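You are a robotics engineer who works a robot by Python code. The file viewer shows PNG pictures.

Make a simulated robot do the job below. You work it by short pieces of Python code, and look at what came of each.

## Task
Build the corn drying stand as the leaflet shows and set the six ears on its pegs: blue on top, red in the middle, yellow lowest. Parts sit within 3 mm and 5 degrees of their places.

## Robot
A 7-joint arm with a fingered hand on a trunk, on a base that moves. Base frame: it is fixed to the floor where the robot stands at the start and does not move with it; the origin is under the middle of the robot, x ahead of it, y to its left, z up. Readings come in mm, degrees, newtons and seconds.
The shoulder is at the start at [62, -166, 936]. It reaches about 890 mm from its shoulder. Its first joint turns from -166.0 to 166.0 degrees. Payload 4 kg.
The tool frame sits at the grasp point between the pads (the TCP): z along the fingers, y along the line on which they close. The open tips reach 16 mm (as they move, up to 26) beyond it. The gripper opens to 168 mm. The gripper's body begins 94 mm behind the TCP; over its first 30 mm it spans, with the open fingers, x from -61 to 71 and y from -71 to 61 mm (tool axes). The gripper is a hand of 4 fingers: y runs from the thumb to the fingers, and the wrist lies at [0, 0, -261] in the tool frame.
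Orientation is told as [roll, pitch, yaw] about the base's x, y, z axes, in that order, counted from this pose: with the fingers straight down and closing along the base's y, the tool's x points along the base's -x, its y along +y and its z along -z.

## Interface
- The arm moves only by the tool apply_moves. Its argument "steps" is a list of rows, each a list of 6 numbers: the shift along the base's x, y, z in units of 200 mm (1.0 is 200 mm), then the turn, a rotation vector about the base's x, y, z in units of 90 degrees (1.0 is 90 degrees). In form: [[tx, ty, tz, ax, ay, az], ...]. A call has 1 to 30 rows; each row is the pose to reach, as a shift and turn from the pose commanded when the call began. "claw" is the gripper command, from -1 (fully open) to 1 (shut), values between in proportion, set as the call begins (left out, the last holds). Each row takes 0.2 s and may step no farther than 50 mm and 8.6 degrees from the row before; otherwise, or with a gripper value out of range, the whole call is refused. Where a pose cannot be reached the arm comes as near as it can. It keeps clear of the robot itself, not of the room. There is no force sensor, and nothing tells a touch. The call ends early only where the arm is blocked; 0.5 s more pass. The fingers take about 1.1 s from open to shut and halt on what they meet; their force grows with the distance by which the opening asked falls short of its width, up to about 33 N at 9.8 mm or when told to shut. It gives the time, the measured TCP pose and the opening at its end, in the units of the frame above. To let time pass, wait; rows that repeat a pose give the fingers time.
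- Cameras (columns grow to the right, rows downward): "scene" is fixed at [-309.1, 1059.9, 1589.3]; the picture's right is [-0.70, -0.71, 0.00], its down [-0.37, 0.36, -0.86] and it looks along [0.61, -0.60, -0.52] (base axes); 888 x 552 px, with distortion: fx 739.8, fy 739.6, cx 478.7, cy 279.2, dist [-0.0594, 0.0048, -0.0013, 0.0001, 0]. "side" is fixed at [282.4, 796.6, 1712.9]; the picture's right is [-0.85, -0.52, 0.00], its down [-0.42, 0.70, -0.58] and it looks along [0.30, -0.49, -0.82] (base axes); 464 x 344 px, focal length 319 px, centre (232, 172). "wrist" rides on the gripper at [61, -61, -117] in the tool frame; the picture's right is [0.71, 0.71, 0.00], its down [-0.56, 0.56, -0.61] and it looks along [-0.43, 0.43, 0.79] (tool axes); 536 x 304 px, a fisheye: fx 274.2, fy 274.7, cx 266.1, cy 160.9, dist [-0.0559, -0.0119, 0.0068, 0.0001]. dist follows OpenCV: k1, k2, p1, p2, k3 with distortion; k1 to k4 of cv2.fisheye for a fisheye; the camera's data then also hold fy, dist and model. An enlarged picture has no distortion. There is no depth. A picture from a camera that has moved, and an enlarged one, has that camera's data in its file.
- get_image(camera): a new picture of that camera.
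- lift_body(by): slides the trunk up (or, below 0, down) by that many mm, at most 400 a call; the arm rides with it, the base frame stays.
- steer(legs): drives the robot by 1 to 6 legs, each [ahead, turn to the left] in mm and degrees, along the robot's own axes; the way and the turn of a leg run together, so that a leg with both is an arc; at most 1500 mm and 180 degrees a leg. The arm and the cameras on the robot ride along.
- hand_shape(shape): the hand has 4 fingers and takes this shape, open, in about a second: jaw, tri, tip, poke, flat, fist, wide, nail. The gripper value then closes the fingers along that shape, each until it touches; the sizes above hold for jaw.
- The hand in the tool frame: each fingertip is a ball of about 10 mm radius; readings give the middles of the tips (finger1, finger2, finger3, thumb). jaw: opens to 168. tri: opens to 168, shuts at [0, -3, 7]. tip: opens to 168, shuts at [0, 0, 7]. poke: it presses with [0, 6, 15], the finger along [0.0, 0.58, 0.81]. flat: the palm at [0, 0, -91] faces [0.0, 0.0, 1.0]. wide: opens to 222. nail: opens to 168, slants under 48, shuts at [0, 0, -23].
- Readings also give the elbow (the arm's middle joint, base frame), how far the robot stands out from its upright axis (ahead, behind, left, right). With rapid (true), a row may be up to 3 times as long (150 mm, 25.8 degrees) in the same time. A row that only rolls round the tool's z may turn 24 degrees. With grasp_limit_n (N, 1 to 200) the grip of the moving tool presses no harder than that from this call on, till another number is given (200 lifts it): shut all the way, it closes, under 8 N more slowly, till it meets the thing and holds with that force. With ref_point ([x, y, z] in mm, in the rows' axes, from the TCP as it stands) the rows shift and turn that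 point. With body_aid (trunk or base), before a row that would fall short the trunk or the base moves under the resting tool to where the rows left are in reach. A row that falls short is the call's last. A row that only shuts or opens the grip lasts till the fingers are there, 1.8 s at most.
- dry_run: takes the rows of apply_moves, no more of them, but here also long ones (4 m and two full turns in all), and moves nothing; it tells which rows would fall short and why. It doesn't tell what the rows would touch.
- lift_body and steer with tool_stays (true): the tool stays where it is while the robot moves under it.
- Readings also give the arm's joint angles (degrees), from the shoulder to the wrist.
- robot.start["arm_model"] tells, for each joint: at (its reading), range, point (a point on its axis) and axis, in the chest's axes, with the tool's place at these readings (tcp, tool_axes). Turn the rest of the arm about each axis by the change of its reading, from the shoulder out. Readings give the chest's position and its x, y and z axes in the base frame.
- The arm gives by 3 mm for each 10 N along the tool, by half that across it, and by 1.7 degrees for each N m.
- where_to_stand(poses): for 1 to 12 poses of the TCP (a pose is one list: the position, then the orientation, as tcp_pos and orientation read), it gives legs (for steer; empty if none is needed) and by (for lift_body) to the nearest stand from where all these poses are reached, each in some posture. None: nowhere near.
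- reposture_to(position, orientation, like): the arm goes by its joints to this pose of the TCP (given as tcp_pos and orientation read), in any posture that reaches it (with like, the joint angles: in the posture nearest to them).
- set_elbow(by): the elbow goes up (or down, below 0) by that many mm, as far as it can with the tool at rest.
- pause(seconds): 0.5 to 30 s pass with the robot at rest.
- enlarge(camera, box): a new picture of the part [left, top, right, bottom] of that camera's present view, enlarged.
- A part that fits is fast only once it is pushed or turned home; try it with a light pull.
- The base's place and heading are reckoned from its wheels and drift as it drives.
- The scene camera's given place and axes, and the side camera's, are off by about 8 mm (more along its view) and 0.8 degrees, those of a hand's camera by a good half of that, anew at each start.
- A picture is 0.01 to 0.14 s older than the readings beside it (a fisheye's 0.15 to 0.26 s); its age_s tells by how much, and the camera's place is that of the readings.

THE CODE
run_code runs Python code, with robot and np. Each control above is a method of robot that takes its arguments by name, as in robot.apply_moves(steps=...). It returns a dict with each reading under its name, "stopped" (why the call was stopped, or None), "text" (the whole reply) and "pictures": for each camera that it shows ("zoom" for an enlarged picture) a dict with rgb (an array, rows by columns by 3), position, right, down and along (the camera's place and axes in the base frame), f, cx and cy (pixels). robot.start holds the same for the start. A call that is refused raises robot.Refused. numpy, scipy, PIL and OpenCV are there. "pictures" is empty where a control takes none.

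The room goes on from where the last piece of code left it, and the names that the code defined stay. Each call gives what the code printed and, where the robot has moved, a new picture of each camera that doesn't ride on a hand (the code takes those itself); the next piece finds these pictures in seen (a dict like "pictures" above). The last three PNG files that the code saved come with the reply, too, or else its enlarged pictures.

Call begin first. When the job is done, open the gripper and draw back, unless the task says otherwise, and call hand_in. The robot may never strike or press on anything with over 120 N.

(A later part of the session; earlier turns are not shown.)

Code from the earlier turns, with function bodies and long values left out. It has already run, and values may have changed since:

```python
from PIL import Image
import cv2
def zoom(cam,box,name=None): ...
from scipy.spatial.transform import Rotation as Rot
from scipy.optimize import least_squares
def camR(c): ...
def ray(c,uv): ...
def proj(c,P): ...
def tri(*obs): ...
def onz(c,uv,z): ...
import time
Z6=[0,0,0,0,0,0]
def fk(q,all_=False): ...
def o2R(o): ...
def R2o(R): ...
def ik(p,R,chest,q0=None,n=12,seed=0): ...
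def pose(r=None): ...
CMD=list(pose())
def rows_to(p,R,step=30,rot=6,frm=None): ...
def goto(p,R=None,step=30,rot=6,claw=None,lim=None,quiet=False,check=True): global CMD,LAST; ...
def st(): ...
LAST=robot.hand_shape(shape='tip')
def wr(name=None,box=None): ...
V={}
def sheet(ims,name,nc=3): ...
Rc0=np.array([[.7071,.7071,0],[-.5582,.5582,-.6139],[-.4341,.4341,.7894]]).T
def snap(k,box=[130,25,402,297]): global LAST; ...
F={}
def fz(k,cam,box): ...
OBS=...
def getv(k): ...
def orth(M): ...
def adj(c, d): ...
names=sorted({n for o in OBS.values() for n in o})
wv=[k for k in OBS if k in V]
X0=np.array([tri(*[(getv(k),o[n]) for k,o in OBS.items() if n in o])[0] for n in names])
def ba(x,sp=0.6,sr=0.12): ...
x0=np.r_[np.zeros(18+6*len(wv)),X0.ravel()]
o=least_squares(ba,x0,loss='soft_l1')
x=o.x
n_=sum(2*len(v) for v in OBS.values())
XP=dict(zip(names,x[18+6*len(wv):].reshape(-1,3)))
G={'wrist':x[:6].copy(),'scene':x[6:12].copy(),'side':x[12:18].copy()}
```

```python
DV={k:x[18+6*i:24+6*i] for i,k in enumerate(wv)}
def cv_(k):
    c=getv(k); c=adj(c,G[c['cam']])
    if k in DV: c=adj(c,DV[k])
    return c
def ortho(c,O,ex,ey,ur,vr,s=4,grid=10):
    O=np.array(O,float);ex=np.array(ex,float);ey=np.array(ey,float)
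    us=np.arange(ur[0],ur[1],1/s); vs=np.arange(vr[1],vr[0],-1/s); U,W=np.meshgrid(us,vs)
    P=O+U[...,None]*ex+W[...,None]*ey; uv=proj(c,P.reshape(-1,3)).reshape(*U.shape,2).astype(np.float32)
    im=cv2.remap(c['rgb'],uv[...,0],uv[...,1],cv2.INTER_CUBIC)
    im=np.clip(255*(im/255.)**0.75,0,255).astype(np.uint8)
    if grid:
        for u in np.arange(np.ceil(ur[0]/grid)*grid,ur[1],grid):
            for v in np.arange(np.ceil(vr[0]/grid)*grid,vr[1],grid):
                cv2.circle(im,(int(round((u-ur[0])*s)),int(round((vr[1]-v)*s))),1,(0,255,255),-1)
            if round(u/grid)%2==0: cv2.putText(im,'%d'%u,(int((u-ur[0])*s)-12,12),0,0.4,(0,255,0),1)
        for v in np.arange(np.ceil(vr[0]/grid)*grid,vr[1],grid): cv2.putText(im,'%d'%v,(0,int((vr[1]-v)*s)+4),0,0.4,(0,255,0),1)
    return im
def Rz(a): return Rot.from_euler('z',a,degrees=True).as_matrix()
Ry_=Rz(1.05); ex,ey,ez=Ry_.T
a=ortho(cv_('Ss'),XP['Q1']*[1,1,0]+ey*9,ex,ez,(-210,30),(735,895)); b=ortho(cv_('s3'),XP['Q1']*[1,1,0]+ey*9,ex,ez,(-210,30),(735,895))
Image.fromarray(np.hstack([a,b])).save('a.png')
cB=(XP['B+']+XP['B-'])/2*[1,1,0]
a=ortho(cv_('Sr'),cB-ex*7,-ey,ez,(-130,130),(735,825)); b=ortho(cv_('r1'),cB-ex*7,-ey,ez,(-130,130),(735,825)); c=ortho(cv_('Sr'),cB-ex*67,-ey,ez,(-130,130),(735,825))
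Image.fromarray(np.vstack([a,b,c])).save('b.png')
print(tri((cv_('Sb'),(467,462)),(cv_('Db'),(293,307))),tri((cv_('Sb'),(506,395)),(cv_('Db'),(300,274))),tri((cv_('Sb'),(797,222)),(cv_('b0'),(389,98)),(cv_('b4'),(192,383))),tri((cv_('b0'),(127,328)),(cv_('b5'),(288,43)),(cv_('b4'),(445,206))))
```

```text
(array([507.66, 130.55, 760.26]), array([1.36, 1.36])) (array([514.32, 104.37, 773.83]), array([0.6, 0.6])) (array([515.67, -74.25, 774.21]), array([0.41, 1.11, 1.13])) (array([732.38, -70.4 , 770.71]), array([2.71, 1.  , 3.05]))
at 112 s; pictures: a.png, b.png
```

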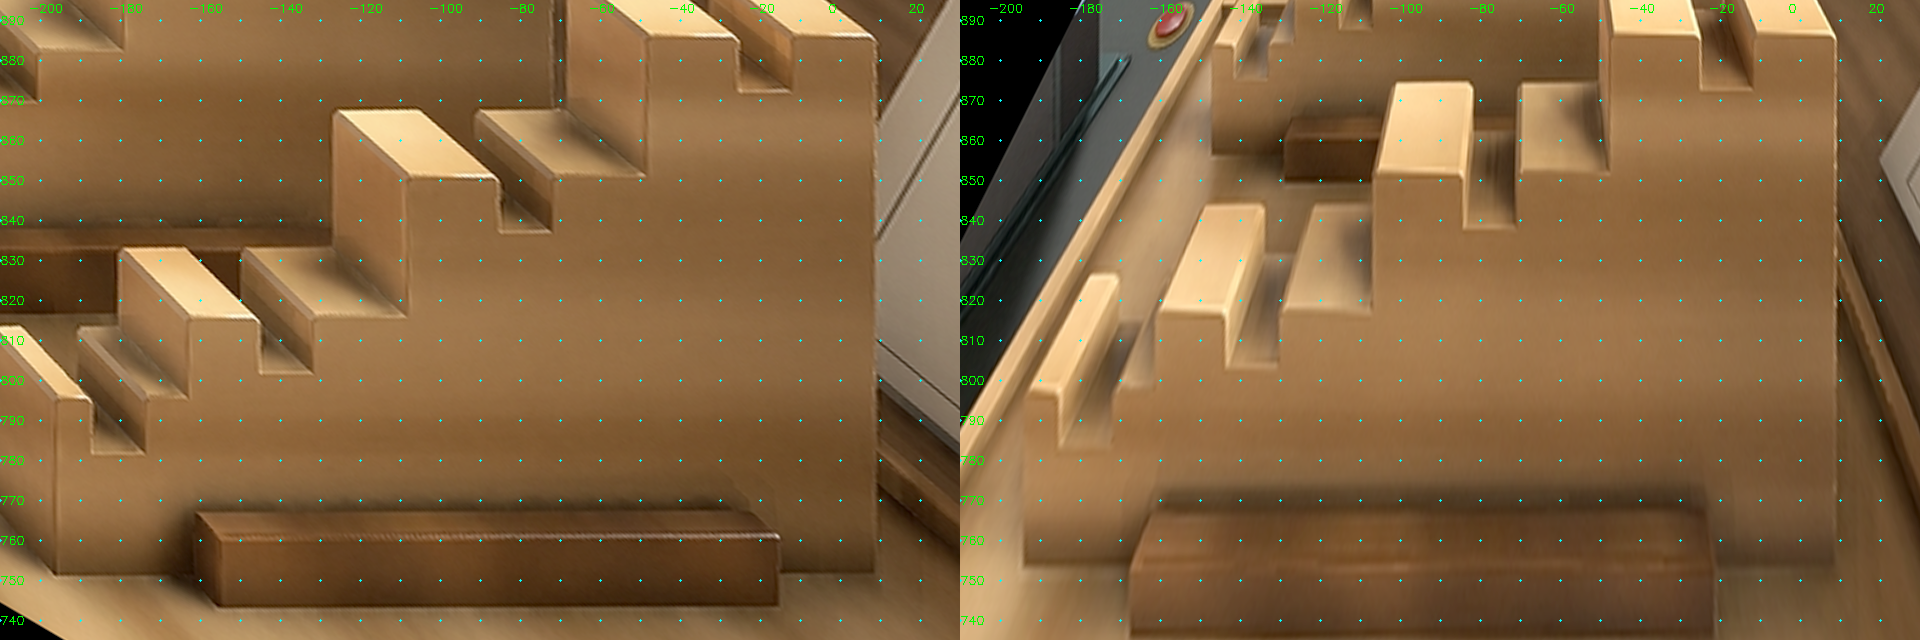

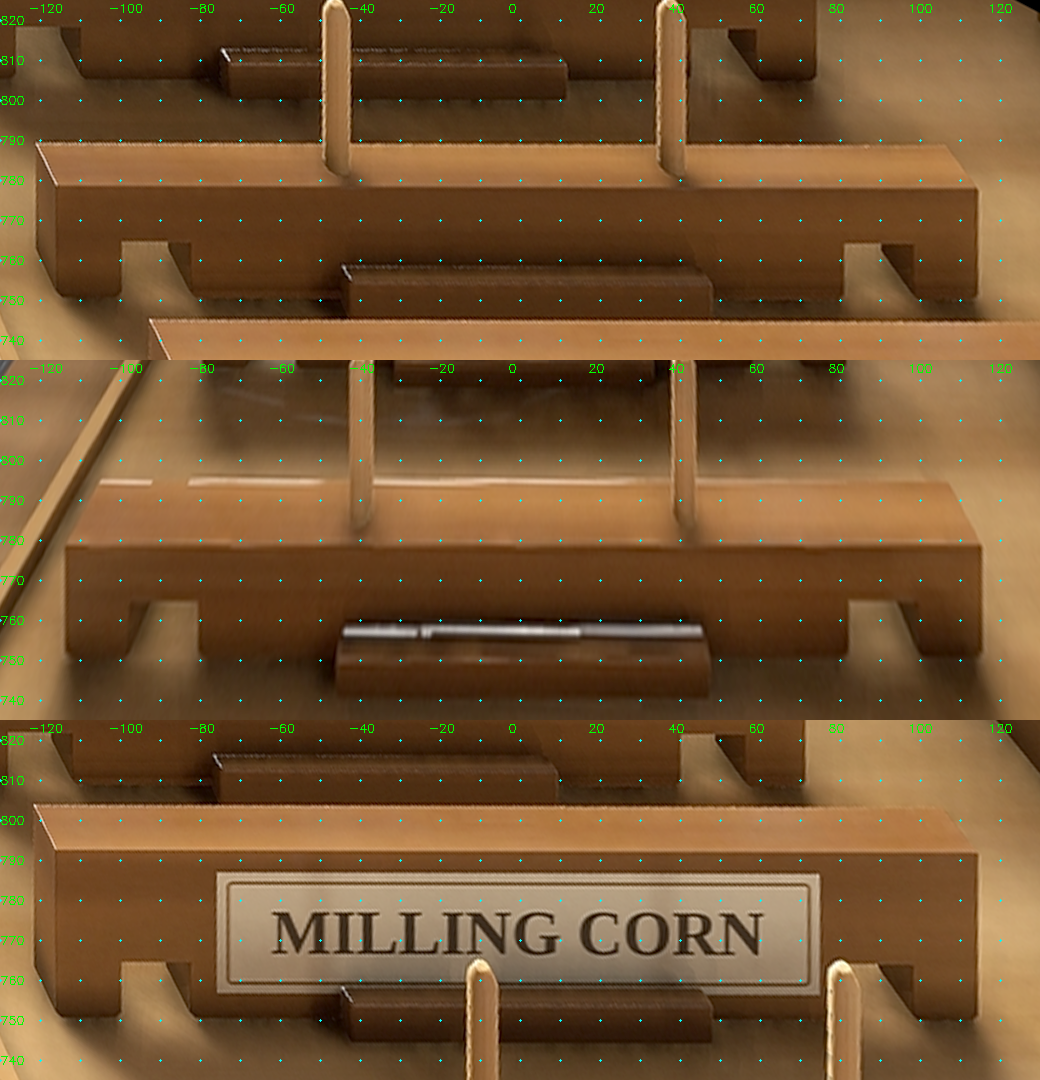

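```python
def tilt(yaw,az,ang):
    # fingers lean by ang towards azimuth az
    ax=np.array([np.sin(np.radians(az)),-np.cos(np.radians(az)),0]); return Rot.from_rotvec(ax*ang,degrees=True).as_matrix()@o2R([0,0,yaw])
print(tilt(0,0,30)[:,2])
goto([600,-100,930],[0,0,-90])
for k,p,R in [('t0',[620,10,880],tilt(-45,180,25)),('t1',[620,10,880],tilt(-135,90,35)),('t2',[640,-20,880],tilt(-135,-90,20)),('t3',[640,-40,880],tilt(-225,0,35)),('t4',[620,50,880],tilt(45,-90,35)),('t5',[600,100,900],tilt(45,90,20))]:
    try:
        goto(p,R); snap(k)
    except RuntimeError as e: print(k,e)
sheet([V[k]['rgb'] for k in ['t0','t1','t2','t3','t4','t5'] if k in V],'a.png')
```

```text
[ 0.5   0.   -0.87]
tcp [ 599.  -100.6  930.7] ori [0.1, -0.2, -90.0] err [-1.  -0.6  0.7] [-0.2 -0.1  0. ] w 167.3 q [ 61. -60.  -5. 120.   0.  65.  -2.]
tcp [620.    9.2 878.6] ori [-18.2, 17.4, -47.7] err [ 0.  -0.8 -1.4] [ 0.04 -0.03  0.1 ] w 167.3 q [ 44. -51.  22. 102. -19.  80. -20.]
tcp [620.9  10.9 879.1] ori [-26.5, 23.7, -140.7] err [ 0.9  0.9 -0.9] [-0.03  0.27  0.04] w 167.3 q [ 40. -10.   9. 131. -48.  48.  50.]
tcp [640.9 -21.  880.9] ori [14.5, -14.0, -136.9] err [ 0.9 -1.   0.9] [-0.05 -0.04 -0.1 ] w 167.3 q [ 12. -32.  -4. 135.  31.  52.  41.]
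tcp [640.7 -38.9 880.3] ori [-26.4, 23.9, 129.4] err [0.7 1.1 0.3] [ 0.06 -0.02  0.1 ] w 167.3 q [ 69. -90. -10. 148.  12.   9. 151.]
DRY would fall short: row 5, 6, 7, 8, 9, 10, 11, 12, 13, 14, 15 (row 5: joint 2, 7 at its end (1 is at the shoulder); short by 8.0 mm and 7.0 degrees; another posture of the arm reaches the last pose; with body_aid the robot looks for a place from which the rows are in reach)
fingertips at the last pose, as now bent (base frame): [[532.0, -15.0, 941.0], [554.0, 100.0, 837.0], [708.0, 129.0, 841.0], [686.0, -8.0, 912.0]]
t4 dry
DRY would fall short: row 6, 7, 8, 9, 10, 11, 12, 13, 14, 15, 16, 17, 18 (row 6: joint 2, 7 at its end (1 is at the shoulder); short by 5.0 mm and 3.0 degrees; another posture of the arm reaches the last pose; with body_aid the robot looks for a place from which the rows are in reach)
fingertips at the last pose, as now bent (base frame): [[512.0, 13.0, 882.0], [534.0, 164.0, 916.0], [688.0, 178.0, 942.0], [666.0, 40.0, 871.0]]
t5 dry
at 128 s; pictures: scene, side, a.png
```

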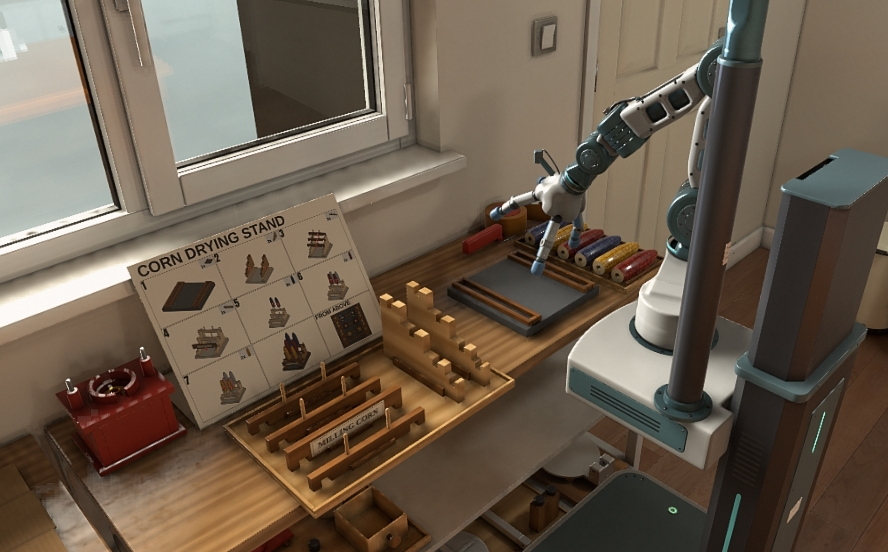

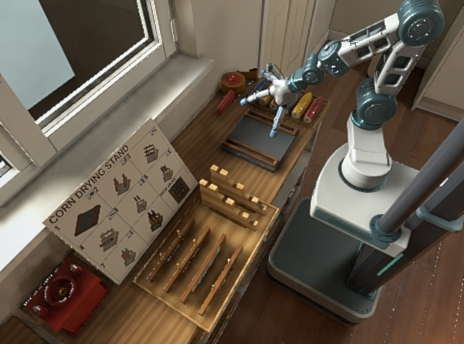

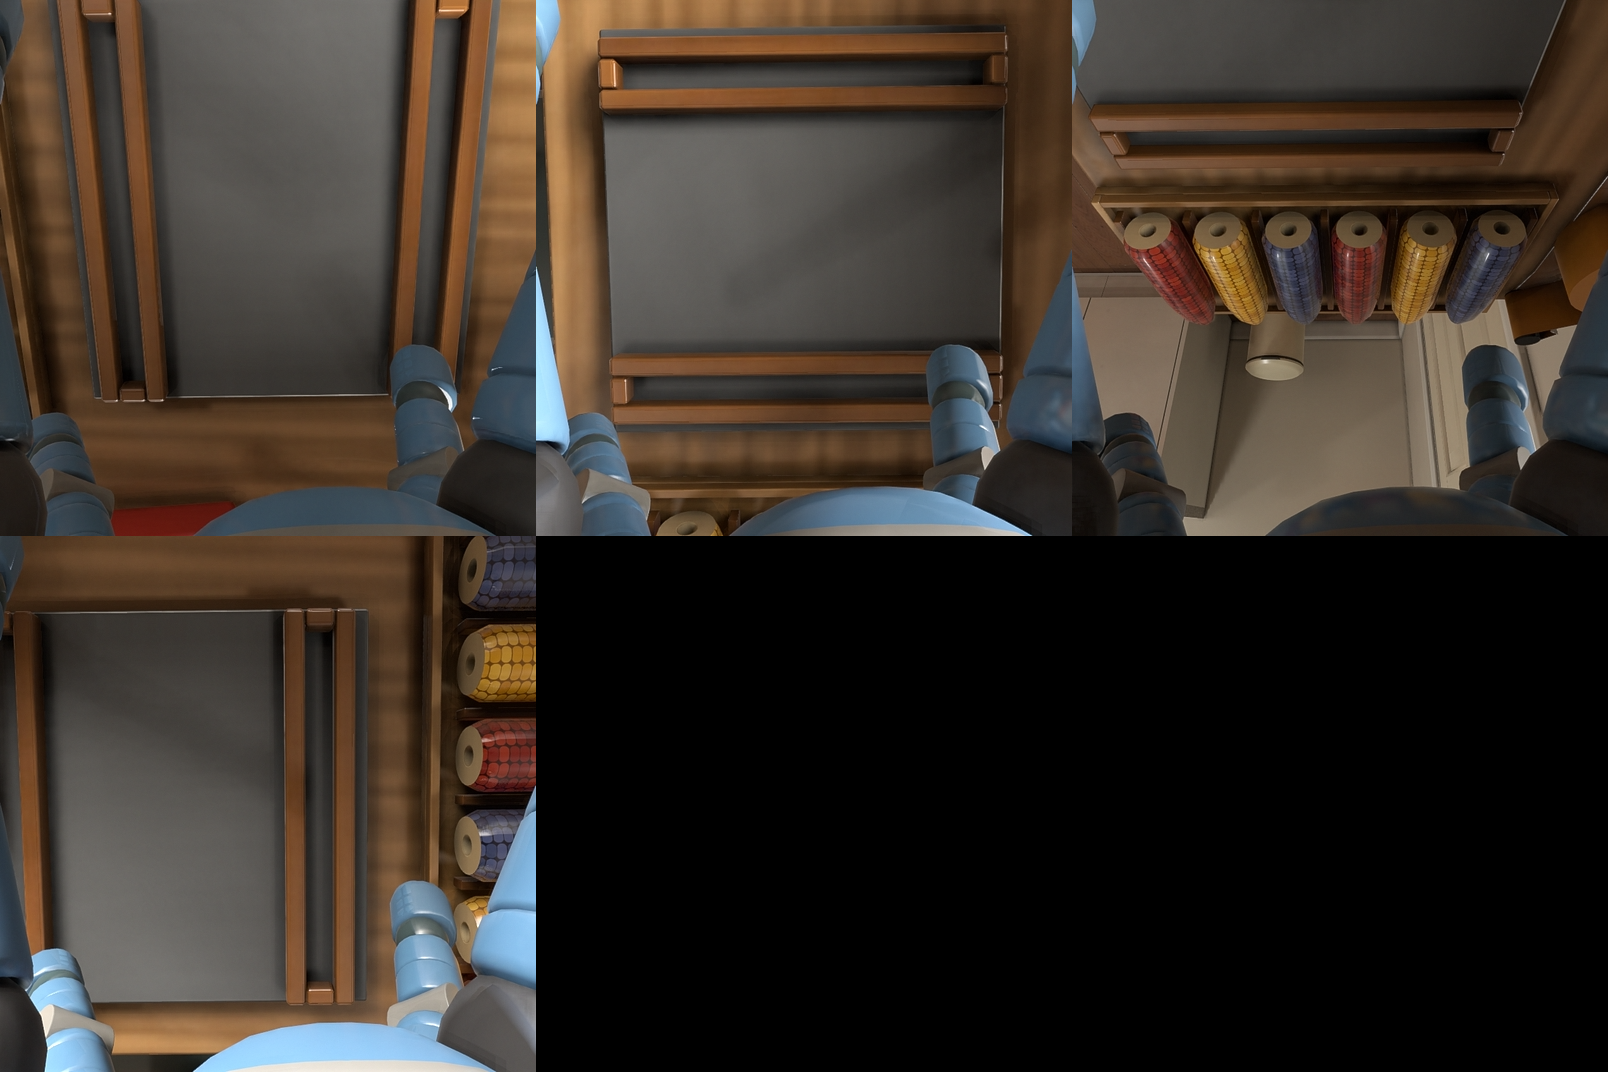

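```python
goto([620,-60,920],[0,0,-135])
from scipy.ndimage import map_coordinates, gaussian_filter
def box(x0,x1,y0,y1,z0,z1): return np.array([x0,y0,z0,x1,y1,z1],float)
def prism_edges(poly,axis,lo,hi):
    # poly CCW in the two other axes (order ascending); returns edges (a,b,n1,n2,convex)
    oa=[i for i in range(3) if i!=axis]; n=len(poly); E=[]
    def P(p,w):
        v=np.zeros(3); v[oa]=p; v[axis]=w; return v
    poly=np.array(poly,float); N=[]
    for i in range(n):
        d=poly[(i+1)%n]-poly[i]; N.append(P(np.array([d[1],-d[0]])/np.linalg.norm(d),0))
    ea=np.eye(3)[axis]
    for i in range(n):
        a,b=poly[i],poly[(i+1)%n]
        E.append((P(a,lo),P(b,lo),N[i],-ea,1)); E.append((P(a,hi),P(b,hi),N[i],ea,1))
        d0=poly[i]-poly[i-1]; d1=b-a; cvx=d0[0]*d1[1]-d0[1]*d1[0]>0
        E.append((P(a,lo),P(a,hi),N[i-1],N[i],int(cvx)))
    return E
def box_edges(b): return prism_edges([(b[0],b[1]),(b[3],b[1]),(b[3],b[4]),(b[0],b[4])],2,b[2],b[5])
def side_model(d):
    L,T,h1,h2,h3,h4,nw,nd,n1,n2,n3,n4,s1,s2,s3=d
    a=L/2; w=nw/2
    poly=[(-a,0),(a,0),(a,h1),(n1+w,h1),(n1+w,h1-nd),(n1-w,h1-nd),(n1-w,h1),(s1,h1),(s1,h2),(n2+w,h2),(n2+w,h2-nd),(n2-w,h2-nd),(n2-w,h2),(s2,h2),(s2,h3),(n3+w,h3),(n3+w,h3-nd),(n3-w,h3-nd),(n3-w,h3),(s3,h3),(s3,h4),(n4+w,h4),(n4+w,h4-nd),(n4-w,h4-nd),(n4-w,h4),(-a,h4)]
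    B=[box(poly[i+1][0],poly[i][0],-T/2,T/2,0,poly[i][1]) for i in range(2,26,2)]
    return prism_edges(poly,1,-T/2,T/2),B,0.5
def rail_model(d,sign=False):
    L,T,H,Hs,nw,nd,ny,py,pr,ph=d; a=L/2; w=nw/2; h=Hs if sign else H
    poly=[(-a,0),(-ny-w,0),(-ny-w,nd),(-ny+w,nd),(-ny+w,0),(ny-w,0),(ny-w,nd),(ny+w,nd),(ny+w,0),(a,0),(a,h),(-a,h)]
    B=[box(-T/2,T/2,poly[i][0],poly[i+1][0],poly[i][1],h) for i in range(0,10,2)]
    E=prism_edges(poly,0,-T/2,T/2)
    if not sign:
        for s in(-1,1):
            B.append(box(-pr*.8,pr*.8,s*py-pr*.8,s*py+pr*.8,h,h+ph))
            for sd in(-1,1): E.append((np.array([0,s*py,h+2]),np.array([0,s*py,h+ph-6]),np.array([pr*sd,0,0]),np.zeros(3),2))
    return E,B,0.5
def base_model(d):
    Lx,Ly,Hp,sy,sw,bw,bh,sl,bl=d; B=[box(-Lx/2,Lx/2,-Ly/2,Ly/2,-Hp,0)]
    for s in(-1,1):
        c=s*sy
        B+=[box(-bl/2,bl/2,c-sw/2-bw,c-sw/2,0,bh),box(-bl/2,bl/2,c+sw/2,c+sw/2+bw,0,bh),box(-bl/2,-sl/2,c-sw/2,c+sw/2,0,bh),box(sl/2,bl/2,c-sw/2,c+sw/2,0,bh)]
    return [e for b in B for e in box_edges(b)],B,1.5
DIM={'side':np.array([204,16,134,99,64,44,13.5,14,74.5,14.5,-45.5,-87,45,-15,-69.]),'rail':np.array([230,12,28,42,17.5,14,90,42,3.5,40.]),'base':np.array([226,230,18,90,17.5,10,12,205.5,226.])}
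def model(kind,D=None):
    D=D or DIM
    return {'side':lambda:side_model(D['side']),'rail':lambda:rail_model(D['rail']),'sign':lambda:rail_model(D['rail'],True),'base':lambda:base_model(D['base'])}[kind]()
def mk(kind,p,yaw): return {'kind':kind,'p':np.array(p,float),'R':Rz(yaw)}
Z0=751.
PARTS={'P':mk('side',XP['P1']*[1,1,0]-ex*92.5+[0,0,Z0],1.05),'Q':mk('side',XP['Q1']*[1,1,0]-ex*92.5+[0,0,Z0],1.05),'base':mk('base',[622.5,17,761.5],0.9)}
for n in 'ABC': PARTS[n]=mk('rail',(XP[n+'+']+XP[n+'-'])/2*[1,1,0]+[0,0,Z0],0.9)
PARTS['S']=mk('sign',(PARTS['A']['p']+PARTS['B']['p'])/2,0.9)
def occluded(o,P,parts,extra=(),shr=0.4):
    occ=np.zeros(len(P),bool)
    for pt in list(parts.values())+list(extra):
        B=np.array(pt['B'] if 'B' in pt else model(pt['kind'])[1]); ol=(o-pt['p'])@pt['R']; dl=(P-o)@pt['R']; dl=np.where(np.abs(dl)<1e-9,1e-9,dl)
        lo=B[:,:3]+shr; hi=B[:,3:]-shr
        if pt.get('kind')=='side': lo[:,0]-=shr*.9; hi[:,0]+=shr*.9
        if pt.get('kind') in('rail','sign'): lo[:,1]-=shr*.9; hi[:,1]+=shr*.9
        t1=(lo[None]-ol)/dl[:,None]; t2=(hi[None]-ol)/dl[:,None]
        tn=np.minimum(t1,t2).max(2); tf=np.maximum(t1,t2).min(2)
        occ|=((tn<tf)&(tn<1-1.0/np.linalg.norm(dl,axis=1)[:,None])&(tf>0)).any(1)
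    return occ
def epack(E): return [np.array([e[i] for e in E],float) for i in range(5)]
def epoints(EP,bev,pt,o,ei,t):
    a,b,n1,n2,ty=[z[ei] for z in EP]; P=a+(b-a)*t[:,None]; d=(b-a)/np.linalg.norm(b-a,axis=1)[:,None]
    v=(o-pt['p'])@pt['R']-P; v/=np.linalg.norm(v,axis=1)[:,None]
    f1=(v*n1).sum(1)>0; f2=(v*n2).sum(1)>0
    s=np.cross(d,v); s/=np.maximum(np.linalg.norm(s,axis=1),1e-9)[:,None]
    s2=s*np.sign((s*(n1+n2)).sum(1))[:,None]
    m=(n1+n2)/np.sqrt(2); sil=f1^f2
    Pc=P-bev*(n1+n2)+bev*np.where(sil[:,None],s2,m)
    P=np.where((ty==1)[:,None],Pc,np.where((ty==2)[:,None],P+s*n1[:,:1],P))
    vis=np.where(ty==2,True,np.where(ty==1,f1|f2,f1&f2))
    return P@pt['R'].T+pt['p'],d@pt['R'].T,vis,sil|(ty==2)
def samples(c,name,parts,extra=(),ds=3.,endm=2.):
    pt=parts[name]; E,B,bev=model(pt['kind']); EP=epack(E); ei=[];t=[]
    for i,e in enumerate(E):
        L=np.linalg.norm(e[1]-e[0])
        if L<2*endm+1: continue
        n=max(1,int((L-2*endm)/(ds if L<60 else 2*ds))+1); tt=(np.linspace(endm,L-endm,n) if n>1 else np.array([L/2]))/L; ei+=[i]*n; t+=list(tt)
    ei=np.array(ei);t=np.array(t); P,d,vis,sil=epoints(EP,bev,pt,c['position'],ei,t)
    uv=proj(c,P); h,w=c['rgb'].shape[:2]
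    vis&=((P-c['position'])@c['along']>20)&(uv[:,0]>8)&(uv[:,0]<w-9)&(uv[:,1]>8)&(uv[:,1]<h-9)
    Pr=(EP[0][ei]+(EP[1][ei]-EP[0][ei])*t[:,None])@pt['R'].T+pt['p']; Pr=np.where((EP[4][ei]==2)[:,None],P,Pr)
    if vis.any(): vis[vis]&=~occluded(c['position'],Pr[vis],parts,extra)
    return ei[vis],t[vis],P[vis],d[vis],uv[vis],sil[vis]
def overlay(c,names_,parts,extra=(),sc=1):
    im=np.clip(255*(c['rgb']/255.)**0.8,0,255).astype(np.uint8); im=cv2.resize(im,None,fx=sc,fy=sc,interpolation=cv2.INTER_CUBIC)
    for n in names_:
        for u in samples(c,n,parts,extra,ds=2)[4]: 
            u=(u+.5)*sc-.5; im[int(round(u[1])),int(round(u[0]))]=(0,255,0)
            if sc>1: im[int(round(u[1]))+1,int(round(u[0]))]=(0,255,0)
    return im
sheet([overlay(cv_('Sb'),['base'],PARTS),overlay(cv_('Ss'),['P','Q'],PARTS),overlay(cv_('Sr'),'ABCS',PARTS),overlay(cv_('t1'),['base'],PARTS)],'a.png',2)
```

```text
tcp [620.2 -60.2 920.2] ori [-0.3, 0.0, -134.9] err [ 0.2 -0.2  0.2] [0.21 0.21 0.1 ] w 167.3 q [ 71. -78.   7. 109.  -0.  64.  53.]
at 132 s; pictures: scene, side, a.png
```

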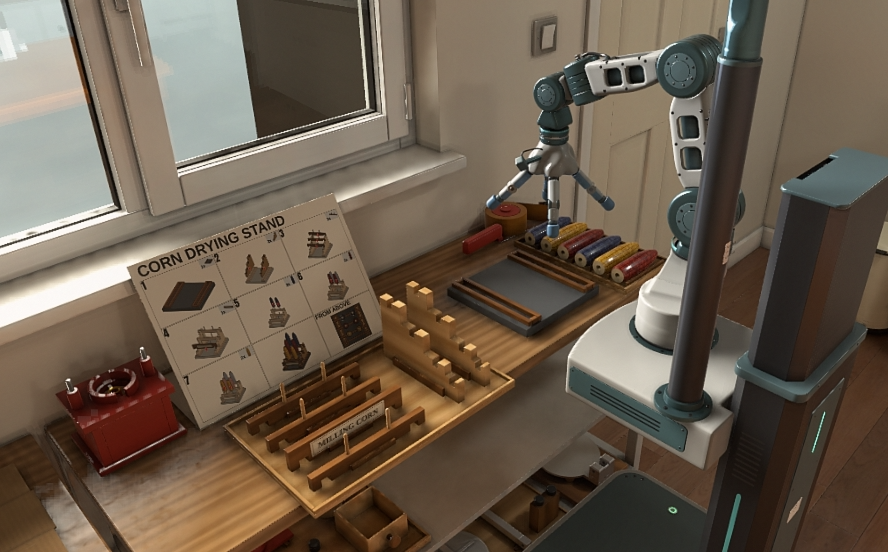

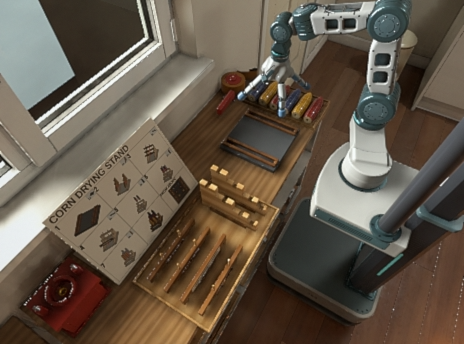

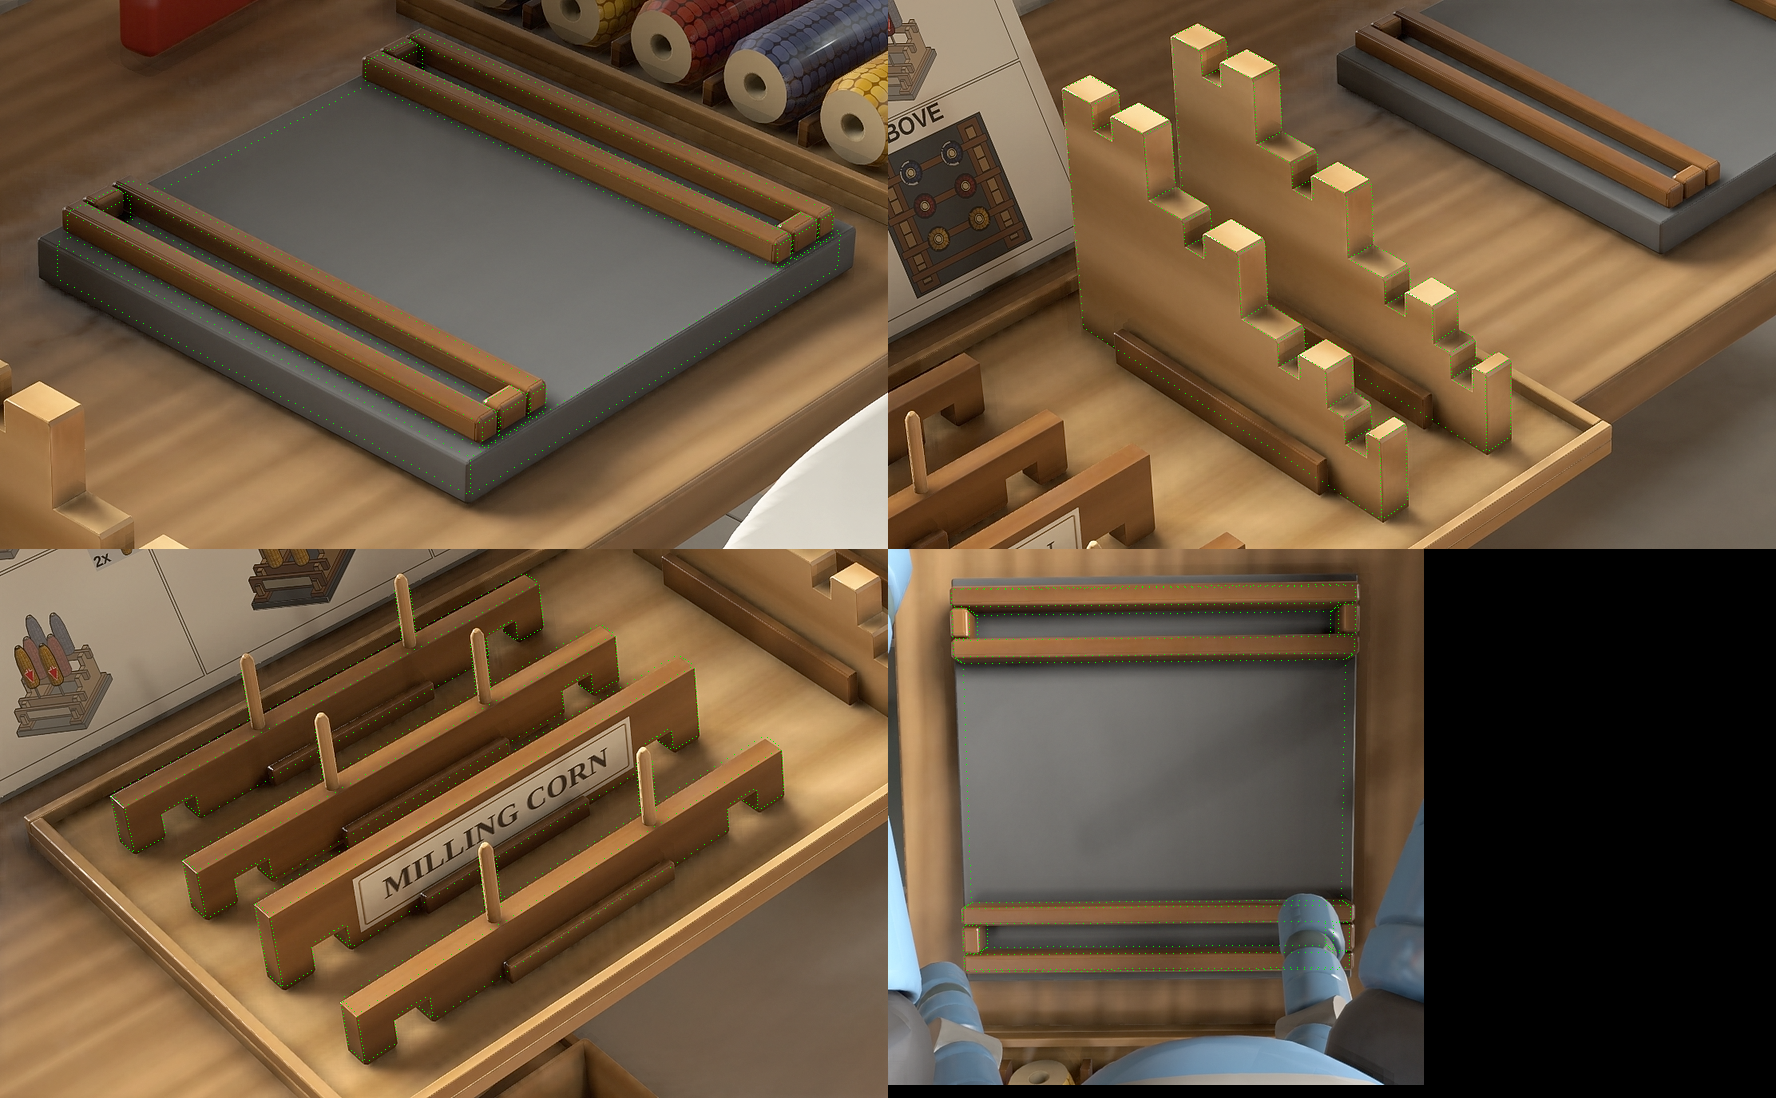

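```python
DIM['base'][:2]=[234,238]
def prep(c):
    if '_g' not in c: c['_g']=gaussian_filter(np.sqrt(c['rgb'].astype(np.float32)/255)*255,(0.6,0.6,0))
    return c['_g']
def match(c,uv,P,d,rng,thr=2.0,blue=True):
    tv=proj(c,P+d*0.5)-uv; ln=np.linalg.norm(tv,axis=1); tv/=np.maximum(ln,1e-9)[:,None]; nv=np.stack([-tv[:,1],tv[:,0]],1)
    s=np.arange(-rng-1.5,rng+1.51,0.5); a=np.array([-1.5,0,1.5]); g=prep(c)
    XY=uv[:,None,None]+s[None,:,None,None]*nv[:,None,None]+a[None,None,:,None]*tv[:,None,None]
    pr=np.stack([map_coordinates(g[...,k],[XY[...,1],XY[...,0]],order=1,mode='nearest') for k in range(3)],-1).mean(2)
    dv=pr[:,2:]-pr[:,:-2]; lum=dv.mean(2,keepdims=True); gr=np.sqrt(lum[...,0]**2+3*((dv-lum)**2).mean(2)*3); s=s[1:-1]
    pk=np.zeros_like(gr,bool); pk[:,1:-1]=(gr[:,1:-1]>=gr[:,:-2])&(gr[:,1:-1]>gr[:,2:])
    sc=np.where(pk,gr*np.exp(-.5*(s/(rng*.8))**2),0); j=np.clip(sc.argmax(1),1,len(s)-2); I=np.arange(len(uv))
    y0,y1,y2=gr[I,j-1],gr[I,j],gr[I,j+1]; off=s[j]+0.5*np.clip(.5*(y0-y2)/np.minimum(y0-2*y1+y2,-1e-6),-1,1)
    ok=(sc.max(1)>0)&(y1>thr)&(ln>0.12*ln.max())
    if blue: ok&=~((pr[...,2]-pr[...,0])>9).any(1)
    return uv+nv*off[:,None],nv,ok,np.clip(y1/8,0.3,1)
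def collect(c,name,parts,rng,extra=(),mask=None,ds=3.):
    ei,t,P,d,uv,sil=samples(c,name,parts,extra,ds=ds)
    if len(ei)<2: return None
    m,nv,ok,w=match(c,uv,P,d,rng)
    if mask is not None: ok&=~mask(c,P)
    if ok.sum()<2: return None
    w=w*np.where(sil,1,.6)
    return dict(name=name,ei=ei[ok],t=t[ok],m=m[ok],nv=nv[ok],w=w[ok])
def eres(c,ob,pt,EP,bev):
    P=epoints(EP,bev,pt,c['position'],ob['ei'],ob['t'])[0]
    return ((proj(c,P)-ob['m'])*ob['nv']).sum(1)*ob['w']
def padj(pt,d): 
    return {**pt,'p':pt['p']+d[:3],'R':Rot.from_rotvec(d[3:6],degrees=True).as_matrix()@pt['R']}
VIEWS={k:['base'] for k in ['b%d'%i for i in range(9)]+['t0','t1','t2','t3','Sb','Db']}
VIEWS.update({k:['P','Q'] for k in ['s0','s1','s2','s3','Ss','Ds']}); VIEWS.update({k:list('ABCS') for k in ['r0','r1','r2','r3','r4','Sr','Dr']})
VIEWS['r0']+=['Q']; VIEWS['Se']=[];VIEWS['De']=[]
OBS['t2']={'E1':(75,229),'E2':(145,229),'E3':(216,229),'E4':(287,228),'E5':(358,228),'E6':(429,228)}
for k in VIEWS:
    prep(getv(k))
    if k in V: DV.setdefault(k,np.zeros(6))
EN=['E%d'%i for i in range(1,7)]
def gfit(rng,sp=0.6,sr=0.12,iters=3):
    obs={k:[o for o in (collect(cv_(k),n,PARTS,rng) for n in ns) if o] for k,ns in VIEWS.items()}
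    idx={};n=0
    def reg(key,m):
        nonlocal n; idx[key]=slice(n,n+m); n+=m
    for g in G: reg(('G',g),6)
    for k in VIEWS:
        if k in V: reg(('D',k),6)
    for p in PARTS: reg(('P',p),6)
    for d in DIM: reg(('M',d),len(DIM[d]))
    reg('E',18)
    for it in range(iters):
        H=np.zeros((n,n)); gv=np.zeros(n); allr=[]
        def add(f,keys,sig):
            cols=np.concatenate([np.arange(n)[idx[k]] for k in keys]); z=np.zeros(n); r0=f(z); J=np.zeros((len(r0),len(cols)))
            for j,cn in enumerate(cols):
                z[cn]=1e-2; J[:,j]=(f(z)-r0)/1e-2; z[cn]=0
            w=1/(1+(r0/0.8)**2)/sig**2
            H[np.ix_(cols,cols)]+=J.T@(J*w[:,None]); gv[cols]+=J.T@(w*r0); allr.append(r0)
        for k in VIEWS:
            c0=getv(k); ck=[('G',c0['cam'])]+([('D',k)] if k in V else [])
            def cam(z):
                c=adj(c0,G[c0['cam']]+z[idx[ck[0]]])
                return adj(c,DV[k]+z[idx[ck[1]]]) if k in V else c
            for ob in obs[k]:
                pt=PARTS[ob['name']]; dk='rail' if pt['kind']=='sign' else pt['kind']; E0,_,bev=model(pt['kind']); EP0=epack(E0)
                def f(z):
                    dz=z[idx[('M',dk)]]; EP=epack(model(pt['kind'],{dk:DIM[dk]+dz})[0]) if dz.any() else EP0
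                    return eres(cam(z),ob,padj(pt,z[idx[('P',ob['name'])]]),EP,bev)
                add(f,ck+[('P',ob['name']),('M',dk)],2.0)
            oe={a:b for a,b in OBS.get(k,{}).items() if a in EN}
            if oe:
                add(lambda z:(proj(cam(z),[XP[a]+z[idx['E']].reshape(6,3)[EN.index(a)] for a in oe])-np.array(list(oe.values()))).ravel()*.6,ck+['E'],.6)
        def prior(key,val,sig):
            s=idx[key]; ii=np.arange(n)[s]; H[ii,ii]+=1/np.array(sig,float)**2; gv[s]+=val/np.array(sig,float)**2
        prior(('G','wrist'),G['wrist'],[5,5,5,.5,.5,.5])
        for g in('scene','side'): prior(('G',g),G[g],[10,10,15,1,1,1])
        for k in VIEWS:
            if k in V: prior(('D',k),DV[k],[sp]*3+[sr]*3)
        for p in PARTS: prior(('P',p),np.zeros(6),[10,10,10,1e-4,1e-4,2])
        for d in DIM: prior(('M',d),0*DIM[d],np.ones(len(DIM[d]))*3)
        prior('E',np.zeros(18),np.ones(18)*10)
        z=-np.linalg.solve(H,gv)
        for g in G: G[g]=G[g]+z[idx[('G',g)]]
        for k in VIEWS:
            if k in V: DV[k]=DV[k]+z[idx[('D',k)]]
        for p in PARTS: PARTS[p]=padj(PARTS[p],z[idx[('P',p)]])
        for d in DIM: DIM[d]=DIM[d]+z[idx[('M',d)]]
        for i,a in enumerate(EN): XP[a]=XP[a]+z[idx['E']].reshape(6,3)[i]
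    r=np.concatenate(allr); print('n',len(r),'med',np.median(np.abs(r)),'sd G',np.sqrt(np.diag(np.linalg.inv(H)))[:6])
def pp(n,parts=None):
    p=(parts or PARTS)[n]; print(n,p['p'],Rot.from_matrix(p['R']).as_euler('xyz',degrees=True))
t=time.time()
for rng in (6,4,3): gfit(rng); print(time.time()-t)
print(G); [pp(n) for n in PARTS]; print(DIM); print({k:v for k,v in DV.items()}); print([XP[e] for e in EN])
```

```text
n 16954 med 0.4308182660125706 sd G [0.24 0.51 0.67 0.05 0.05 0.06]
12.108953475952148
n 16867 med 0.2898600664993482 sd G [0.25 0.49 0.66 0.05 0.05 0.05]
24.491605520248413
n 16826 med 0.268080458805119 sd G [0.25 0.49 0.66 0.05 0.05 0.05]
36.17735433578491
{'wrist': array([ 2.99,  1.47,  7.27, -0.46,  0.07, -0.16]), 'scene': array([-2.02, -3.03, -1.83,  0.92, -0.25,  0.34]), 'side': array([ 3.6 ,  0.92, -0.17,  0.13, -0.15,  0.07])}
P [551.3  306.9  748.14] [-0.    0.    0.97]
Q [550.25 371.93 748.19] [0.   0.   0.95]
base [622.72  18.18 763.07] [-0.    0.    0.76]
A [457.15 565.66 748.42] [-0.   -0.    0.85]
B [577.13 567.61 748.49] [-0.    0.    0.89]
C [637.2  568.57 748.6 ] [-0.   0.   0.9]
S [517.04 566.67 748.54] [ 0.   -0.    0.88]
{'side': array([205.79,  16.27, 135.03,  99.91,  64.68,  44.25,  13.1 ,  14.05,  75.  ,  14.89, -45.01, -87.13,  45.08, -14.86, -69.49]), 'rail': array([230.03,  11.85,  27.75,  41.77,  17.18,  13.57,  90.09,  42.05,   3.05,  40.1 ]), 'base': array([234.44, 238.99,  20.67,  90.  ,  17.12,  11.26,  10.58, 207.81, 226.58])}
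{'r0': array([-0.32,  0.3 ,  0.19, -0.07,  0.02, -0.  ]), 'r1': array([ 0.06, -0.13,  0.82,  0.02, -0.  ,  0.03]), 'r2': array([-0.31,  0.12, -1.11,  0.01, -0.01, -0.02]), 'r3': array([ 0.44,  0.56,  0.09, -0.09,  0.11, -0.03]), 'r4': array([ 0.71, -0.26,  0.24,  0.09,  0.12,  0.04]), 's0': array([-0.02, -0.61,  0.95,  0.09, -0.02,  0.04]), 's1': array([-0.26, -0.15, -0.51,  0.01, -0.01, -0.08]), 's2': array([-0.51, -0.07,  0.04, -0.02, -0.05, -0.05]), 's3': array([ 0.27, -0.49, -0.64,  0.08, -0.03, -0.04]), 'b1': array([ 0.3 ,  0.01, -0.13,  0.  ,  0.03, -0.  ]), 'b2': array([ 0.48, -0.2 , -0.98,  0.07,  0.11,  0.01]), 'b3': array([ 0.44,  0.77, -0.17, -0.08, -0.01, -0.01]), 'b4': array([-0.17,  0.13,  0.56,  0.03, -0.  ,  0.06]), 'b0': array([-0.64,  0.12,  0.13, -0.12, -0.05, -0.  ]), 'b5': array([ 0.45,  0.02, -0.16, -0.02, -0.03,  0.04]), 'b6': array([ 0.2 , -0.21,  0.57, -0.  ,  0.01, -0.06]), 'b7': array([ 0.57, -0.23,  0.68,  0.01,  0.1 , -0.  ]), 'b8': array([-0.02, -0.12,  0.3 , -0.02, -0.04,  0.02]), 't0': array([-0.6 ,  0.25, -0.78,  0.05, -0.05, -0.03]), 't1': array([-0.5 , -0.06, -0.08,  0.03, -0.12,  0.08]), 't2': array([-0.11,  0.23, -0.09, -0.08,  0.  , -0.02]), 't3': array([-0.41,  0.05,  0.19,  0.  , -0.08,  0.  ])}
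[array([ 500.73, -159.32,  768.75]), array([ 553.02, -158.8 ,  769.14]), array([ 604.93, -158.18,  769.17]), array([ 656.5 , -156.86,  769.76]), array([ 708.06, -155.96,  770.05]), array([ 760.28, -154.93,  769.8 ])]
at 132 s; pictures: none, as the robot has not moved
```

```python
ks=[k for k in DV if 'cmd' in V[k]]
A=[];Bm=[]
for k in ks:
    c=cv_(k); p,R=V[k]['cmd']; A.append(np.r_[(c['position']-p)@R,Rot.from_matrix(Rc0.T@R.T@camR(c)).as_rotvec(degrees=True)])
    c0=V[k]; Bm.append(np.r_[(c0['position']-p)@R,Rot.from_matrix(Rc0.T@R.T@camR(c0)).as_rotvec(degrees=True)])
A=np.array(A); print(A.mean(0),A.std(0),np.mean(Bm,0),np.std(Bm,0))
# hand-eye + a constant world offset of the command
def he(x):
    out=[]
    for k in ks:
        c=cv_(k); p,R=V[k]['cmd']; Rc=Rc0@Rot.from_rotvec(x[3:6],degrees=True).as_matrix(); Rt=camR(c)@orth(Rc).T
        out.append(np.r_[c['position']-Rt@x[:3]-p-x[6:9],3*(Rot.from_matrix(Rt@R.T).as_rotvec(degrees=True)-x[9:12])])
    return np.r_[np.ravel(out),(x[:3]-[61,-61,-117])/10]
o=least_squares(he,np.r_[A.mean(0),np.zeros(6)]); print(o.x)
for k,e in zip(ks,o.fun[:-3].reshape(-1,6)): print(k,V[k]['cmd'][0],e[:3],e[3:]/3, V[k]['tcp']-V[k]['cmd'][0])
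HEp=o.x[:3]; HER=orth(Rc0@Rot.from_rotvec(o.x[3:6],degrees=True).as_matrix())
```

```text
[  59.49  -54.95 -111.35   -0.53    0.05   -0.22] [0.65 0.49 0.64 0.09 0.14 0.15] [  61.39  -61.01 -116.25   -0.08   -0.01   -0.05] [0.75 0.6  0.87 0.08 0.12 0.14]
[  59.44  -55.01 -111.54   -0.55    0.01   -0.17    0.15    0.69   -0.21    0.05    0.05    0.07]
r0 [560. 540. 900.] [-0.04  0.59  0.66] [-0.1   0.05  0.11] [ 0.8 -0.2  0.1]
r1 [510. 560. 880.] [-0.13  0.14 -0.12] [ 0.03  0.17 -0.03] [-1.1 -0.3  0.4]
r2 [560. 600. 860.] [ 0.02  0.58 -0.4 ] [-0.11  0.    0.12] [0.5 0.6 0.5]
r3 [560. 500. 880.] [ 0.7  -0.04 -0.18] [ 0.15 -0.13  0.1 ] [0.8 0.1 0.7]
r4 [620. 560. 900.] [-0.22 -0.19 -0.45] [ 0.01 -0.03 -0.02] [-0.6 -1.4 -2. ]
s0 [580. 230. 920.] [-0.22 -0.18  0.4 ] [-0.13  0.02 -0.14] [-0.7 -0.2 -0.4]
s1 [540. 270. 920.] [ 0.2  -0.35  0.09] [-0.12 -0.06  0.18] [-0.2 -0.1 -0.4]
s2 [520. 330. 920.] [-0.17 -0.18  0.1 ] [-0.32 -0.07  0.2 ] [-1.4 -0.5  0.6]
s3 [570. 410. 920.] [ 0.36 -0.17 -0.87] [-0.04  0.01  0.07] [ 0.6 -1.1 -0.4]
b6 [640.  70. 880.] [-1.16 -0.54 -0.51] [ 0.04 -0.16 -0.01] [-1.5 -1.2  0. ]
b7 [600.  50. 880.] [ 0.42  0.13 -0.24] [ 0.34  0.02 -0.05] [-0.7 -0.4 -1. ]
b8 [640.  20. 900.] [ 0.24 -0.66  0.89] [-0.01  0.11 -0.09] [-0.3 -2.2 -0.3]
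t0 [620.  10. 880.] [-0.11 -0.04  0.5 ] [ 0.24 -0.09 -0.11] [ 0.  -1.  -1.5]
t1 [620.  10. 880.] [-0.15  0.18 -0.68] [ 0.02  0.22 -0.1 ] [ 0.1 -0.4 -1.7]
t2 [640. -20. 880.] [-0.02  0.55  1.16] [-0.03 -0.02 -0.2 ] [-0.3  0.3  1.4]
t3 [640. -40. 880.] [ 0.28  0.17 -0.35] [ 0.04 -0.03 -0.03] [0.7 1.3 0.2]
at 132 s; pictures: none, as the robot has not moved
```

```python
OFF=np.array([0.15,0.69,-0.21])
LAST=robot.hand_shape(shape='jaw')
goto([560,60,960],tilt(-48,132,26))
def fcam(cam,box):
    c=dict(zoom(cam,box)); c['cam']=cam; return adj(c,G[cam])
def around(cam,P,rad):
    c0=adj(dict(robot.start['pictures'][cam]),G[cam]); u=proj(c0,P)[0]; d=(np.array(P)-c0['position'])@c0['along']; r_=c0['f']*rad/d
    h,w=c0['rgb'].shape[:2]; ry=r_; rx=r_*w/h
    return fcam(cam,[int(max(0,u[0]-rx)),int(max(0,u[1]-ry)),int(min(w,u[0]+rx)),int(min(h,u[1]+ry))])
def grip(c,lim=None,wait=1.0):
    global LAST
    kw={} if lim is None else {'grasp_limit_n':lim}
    LAST=robot.apply_moves(steps=[Z6],claw=c,**kw)
    if wait: LAST=robot.pause(seconds=wait)
    print('claw',c,'w',LAST['gripper_width'],LAST['fingertips'])
ims=[]; HC={}
for c in [-1,0,0.25,0.45,0.6,0.8]:
    grip(c); cc=around('scene',CMD[0]-CMD[1][:,2]*60,110); HC[c]=cc
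    ims.append(ortho(cc,CMD[0]+OFF,CMD[1][:,1],-CMD[1][:,2],(-110,110),(-25,150),s=3))
sheet(ims,'a.png',3)
```

```text
tcp [561.9  58.9 959.5] ori [0.2, 25.9, -47.9] err [ 1.9 -1.1 -0.5] [ 0.05 -0.2   0.01] w 167.2 q [ 64. -63.  15.  99. -72.  70.  26.]
claw -1 w 167.2 [[94.3, -0.1, 6.5], [0.6, 92.4, 6.4], [-94.3, -0.1, 6.0], [0.7, -92.8, 6.7]]
claw 0 w 83.7 [[50.4, -0.3, 6.7], [0.1, 52.2, 6.7], [-51.6, 0.2, 6.7], [-1.0, -50.9, 7.1]]
claw 0.25 w 61.6 [[41.0, 0.8, 6.7], [-0.4, 40.5, 7.0], [-41.2, 0.2, 6.6], [-0.3, -40.5, 6.6]]
claw 0.45 w 46.4 [[31.8, 0.2, 6.5], [0.2, 32.7, 6.4], [-33.4, 0.0, 7.5], [-0.4, -31.7, 7.4]]
claw 0.6 w 33.3 [[25.9, 0.2, 6.9], [-0.3, 26.3, 6.0], [-25.8, 0.2, 7.5], [-0.4, -26.0, 7.2]]
claw 0.8 w 17.0 [[17.3, -0.4, 5.6], [-0.5, 17.6, 6.7], [-17.7, -0.9, 6.0], [-0.2, -17.9, 7.2]]
at 150 s; pictures: scene, side, a.png
```

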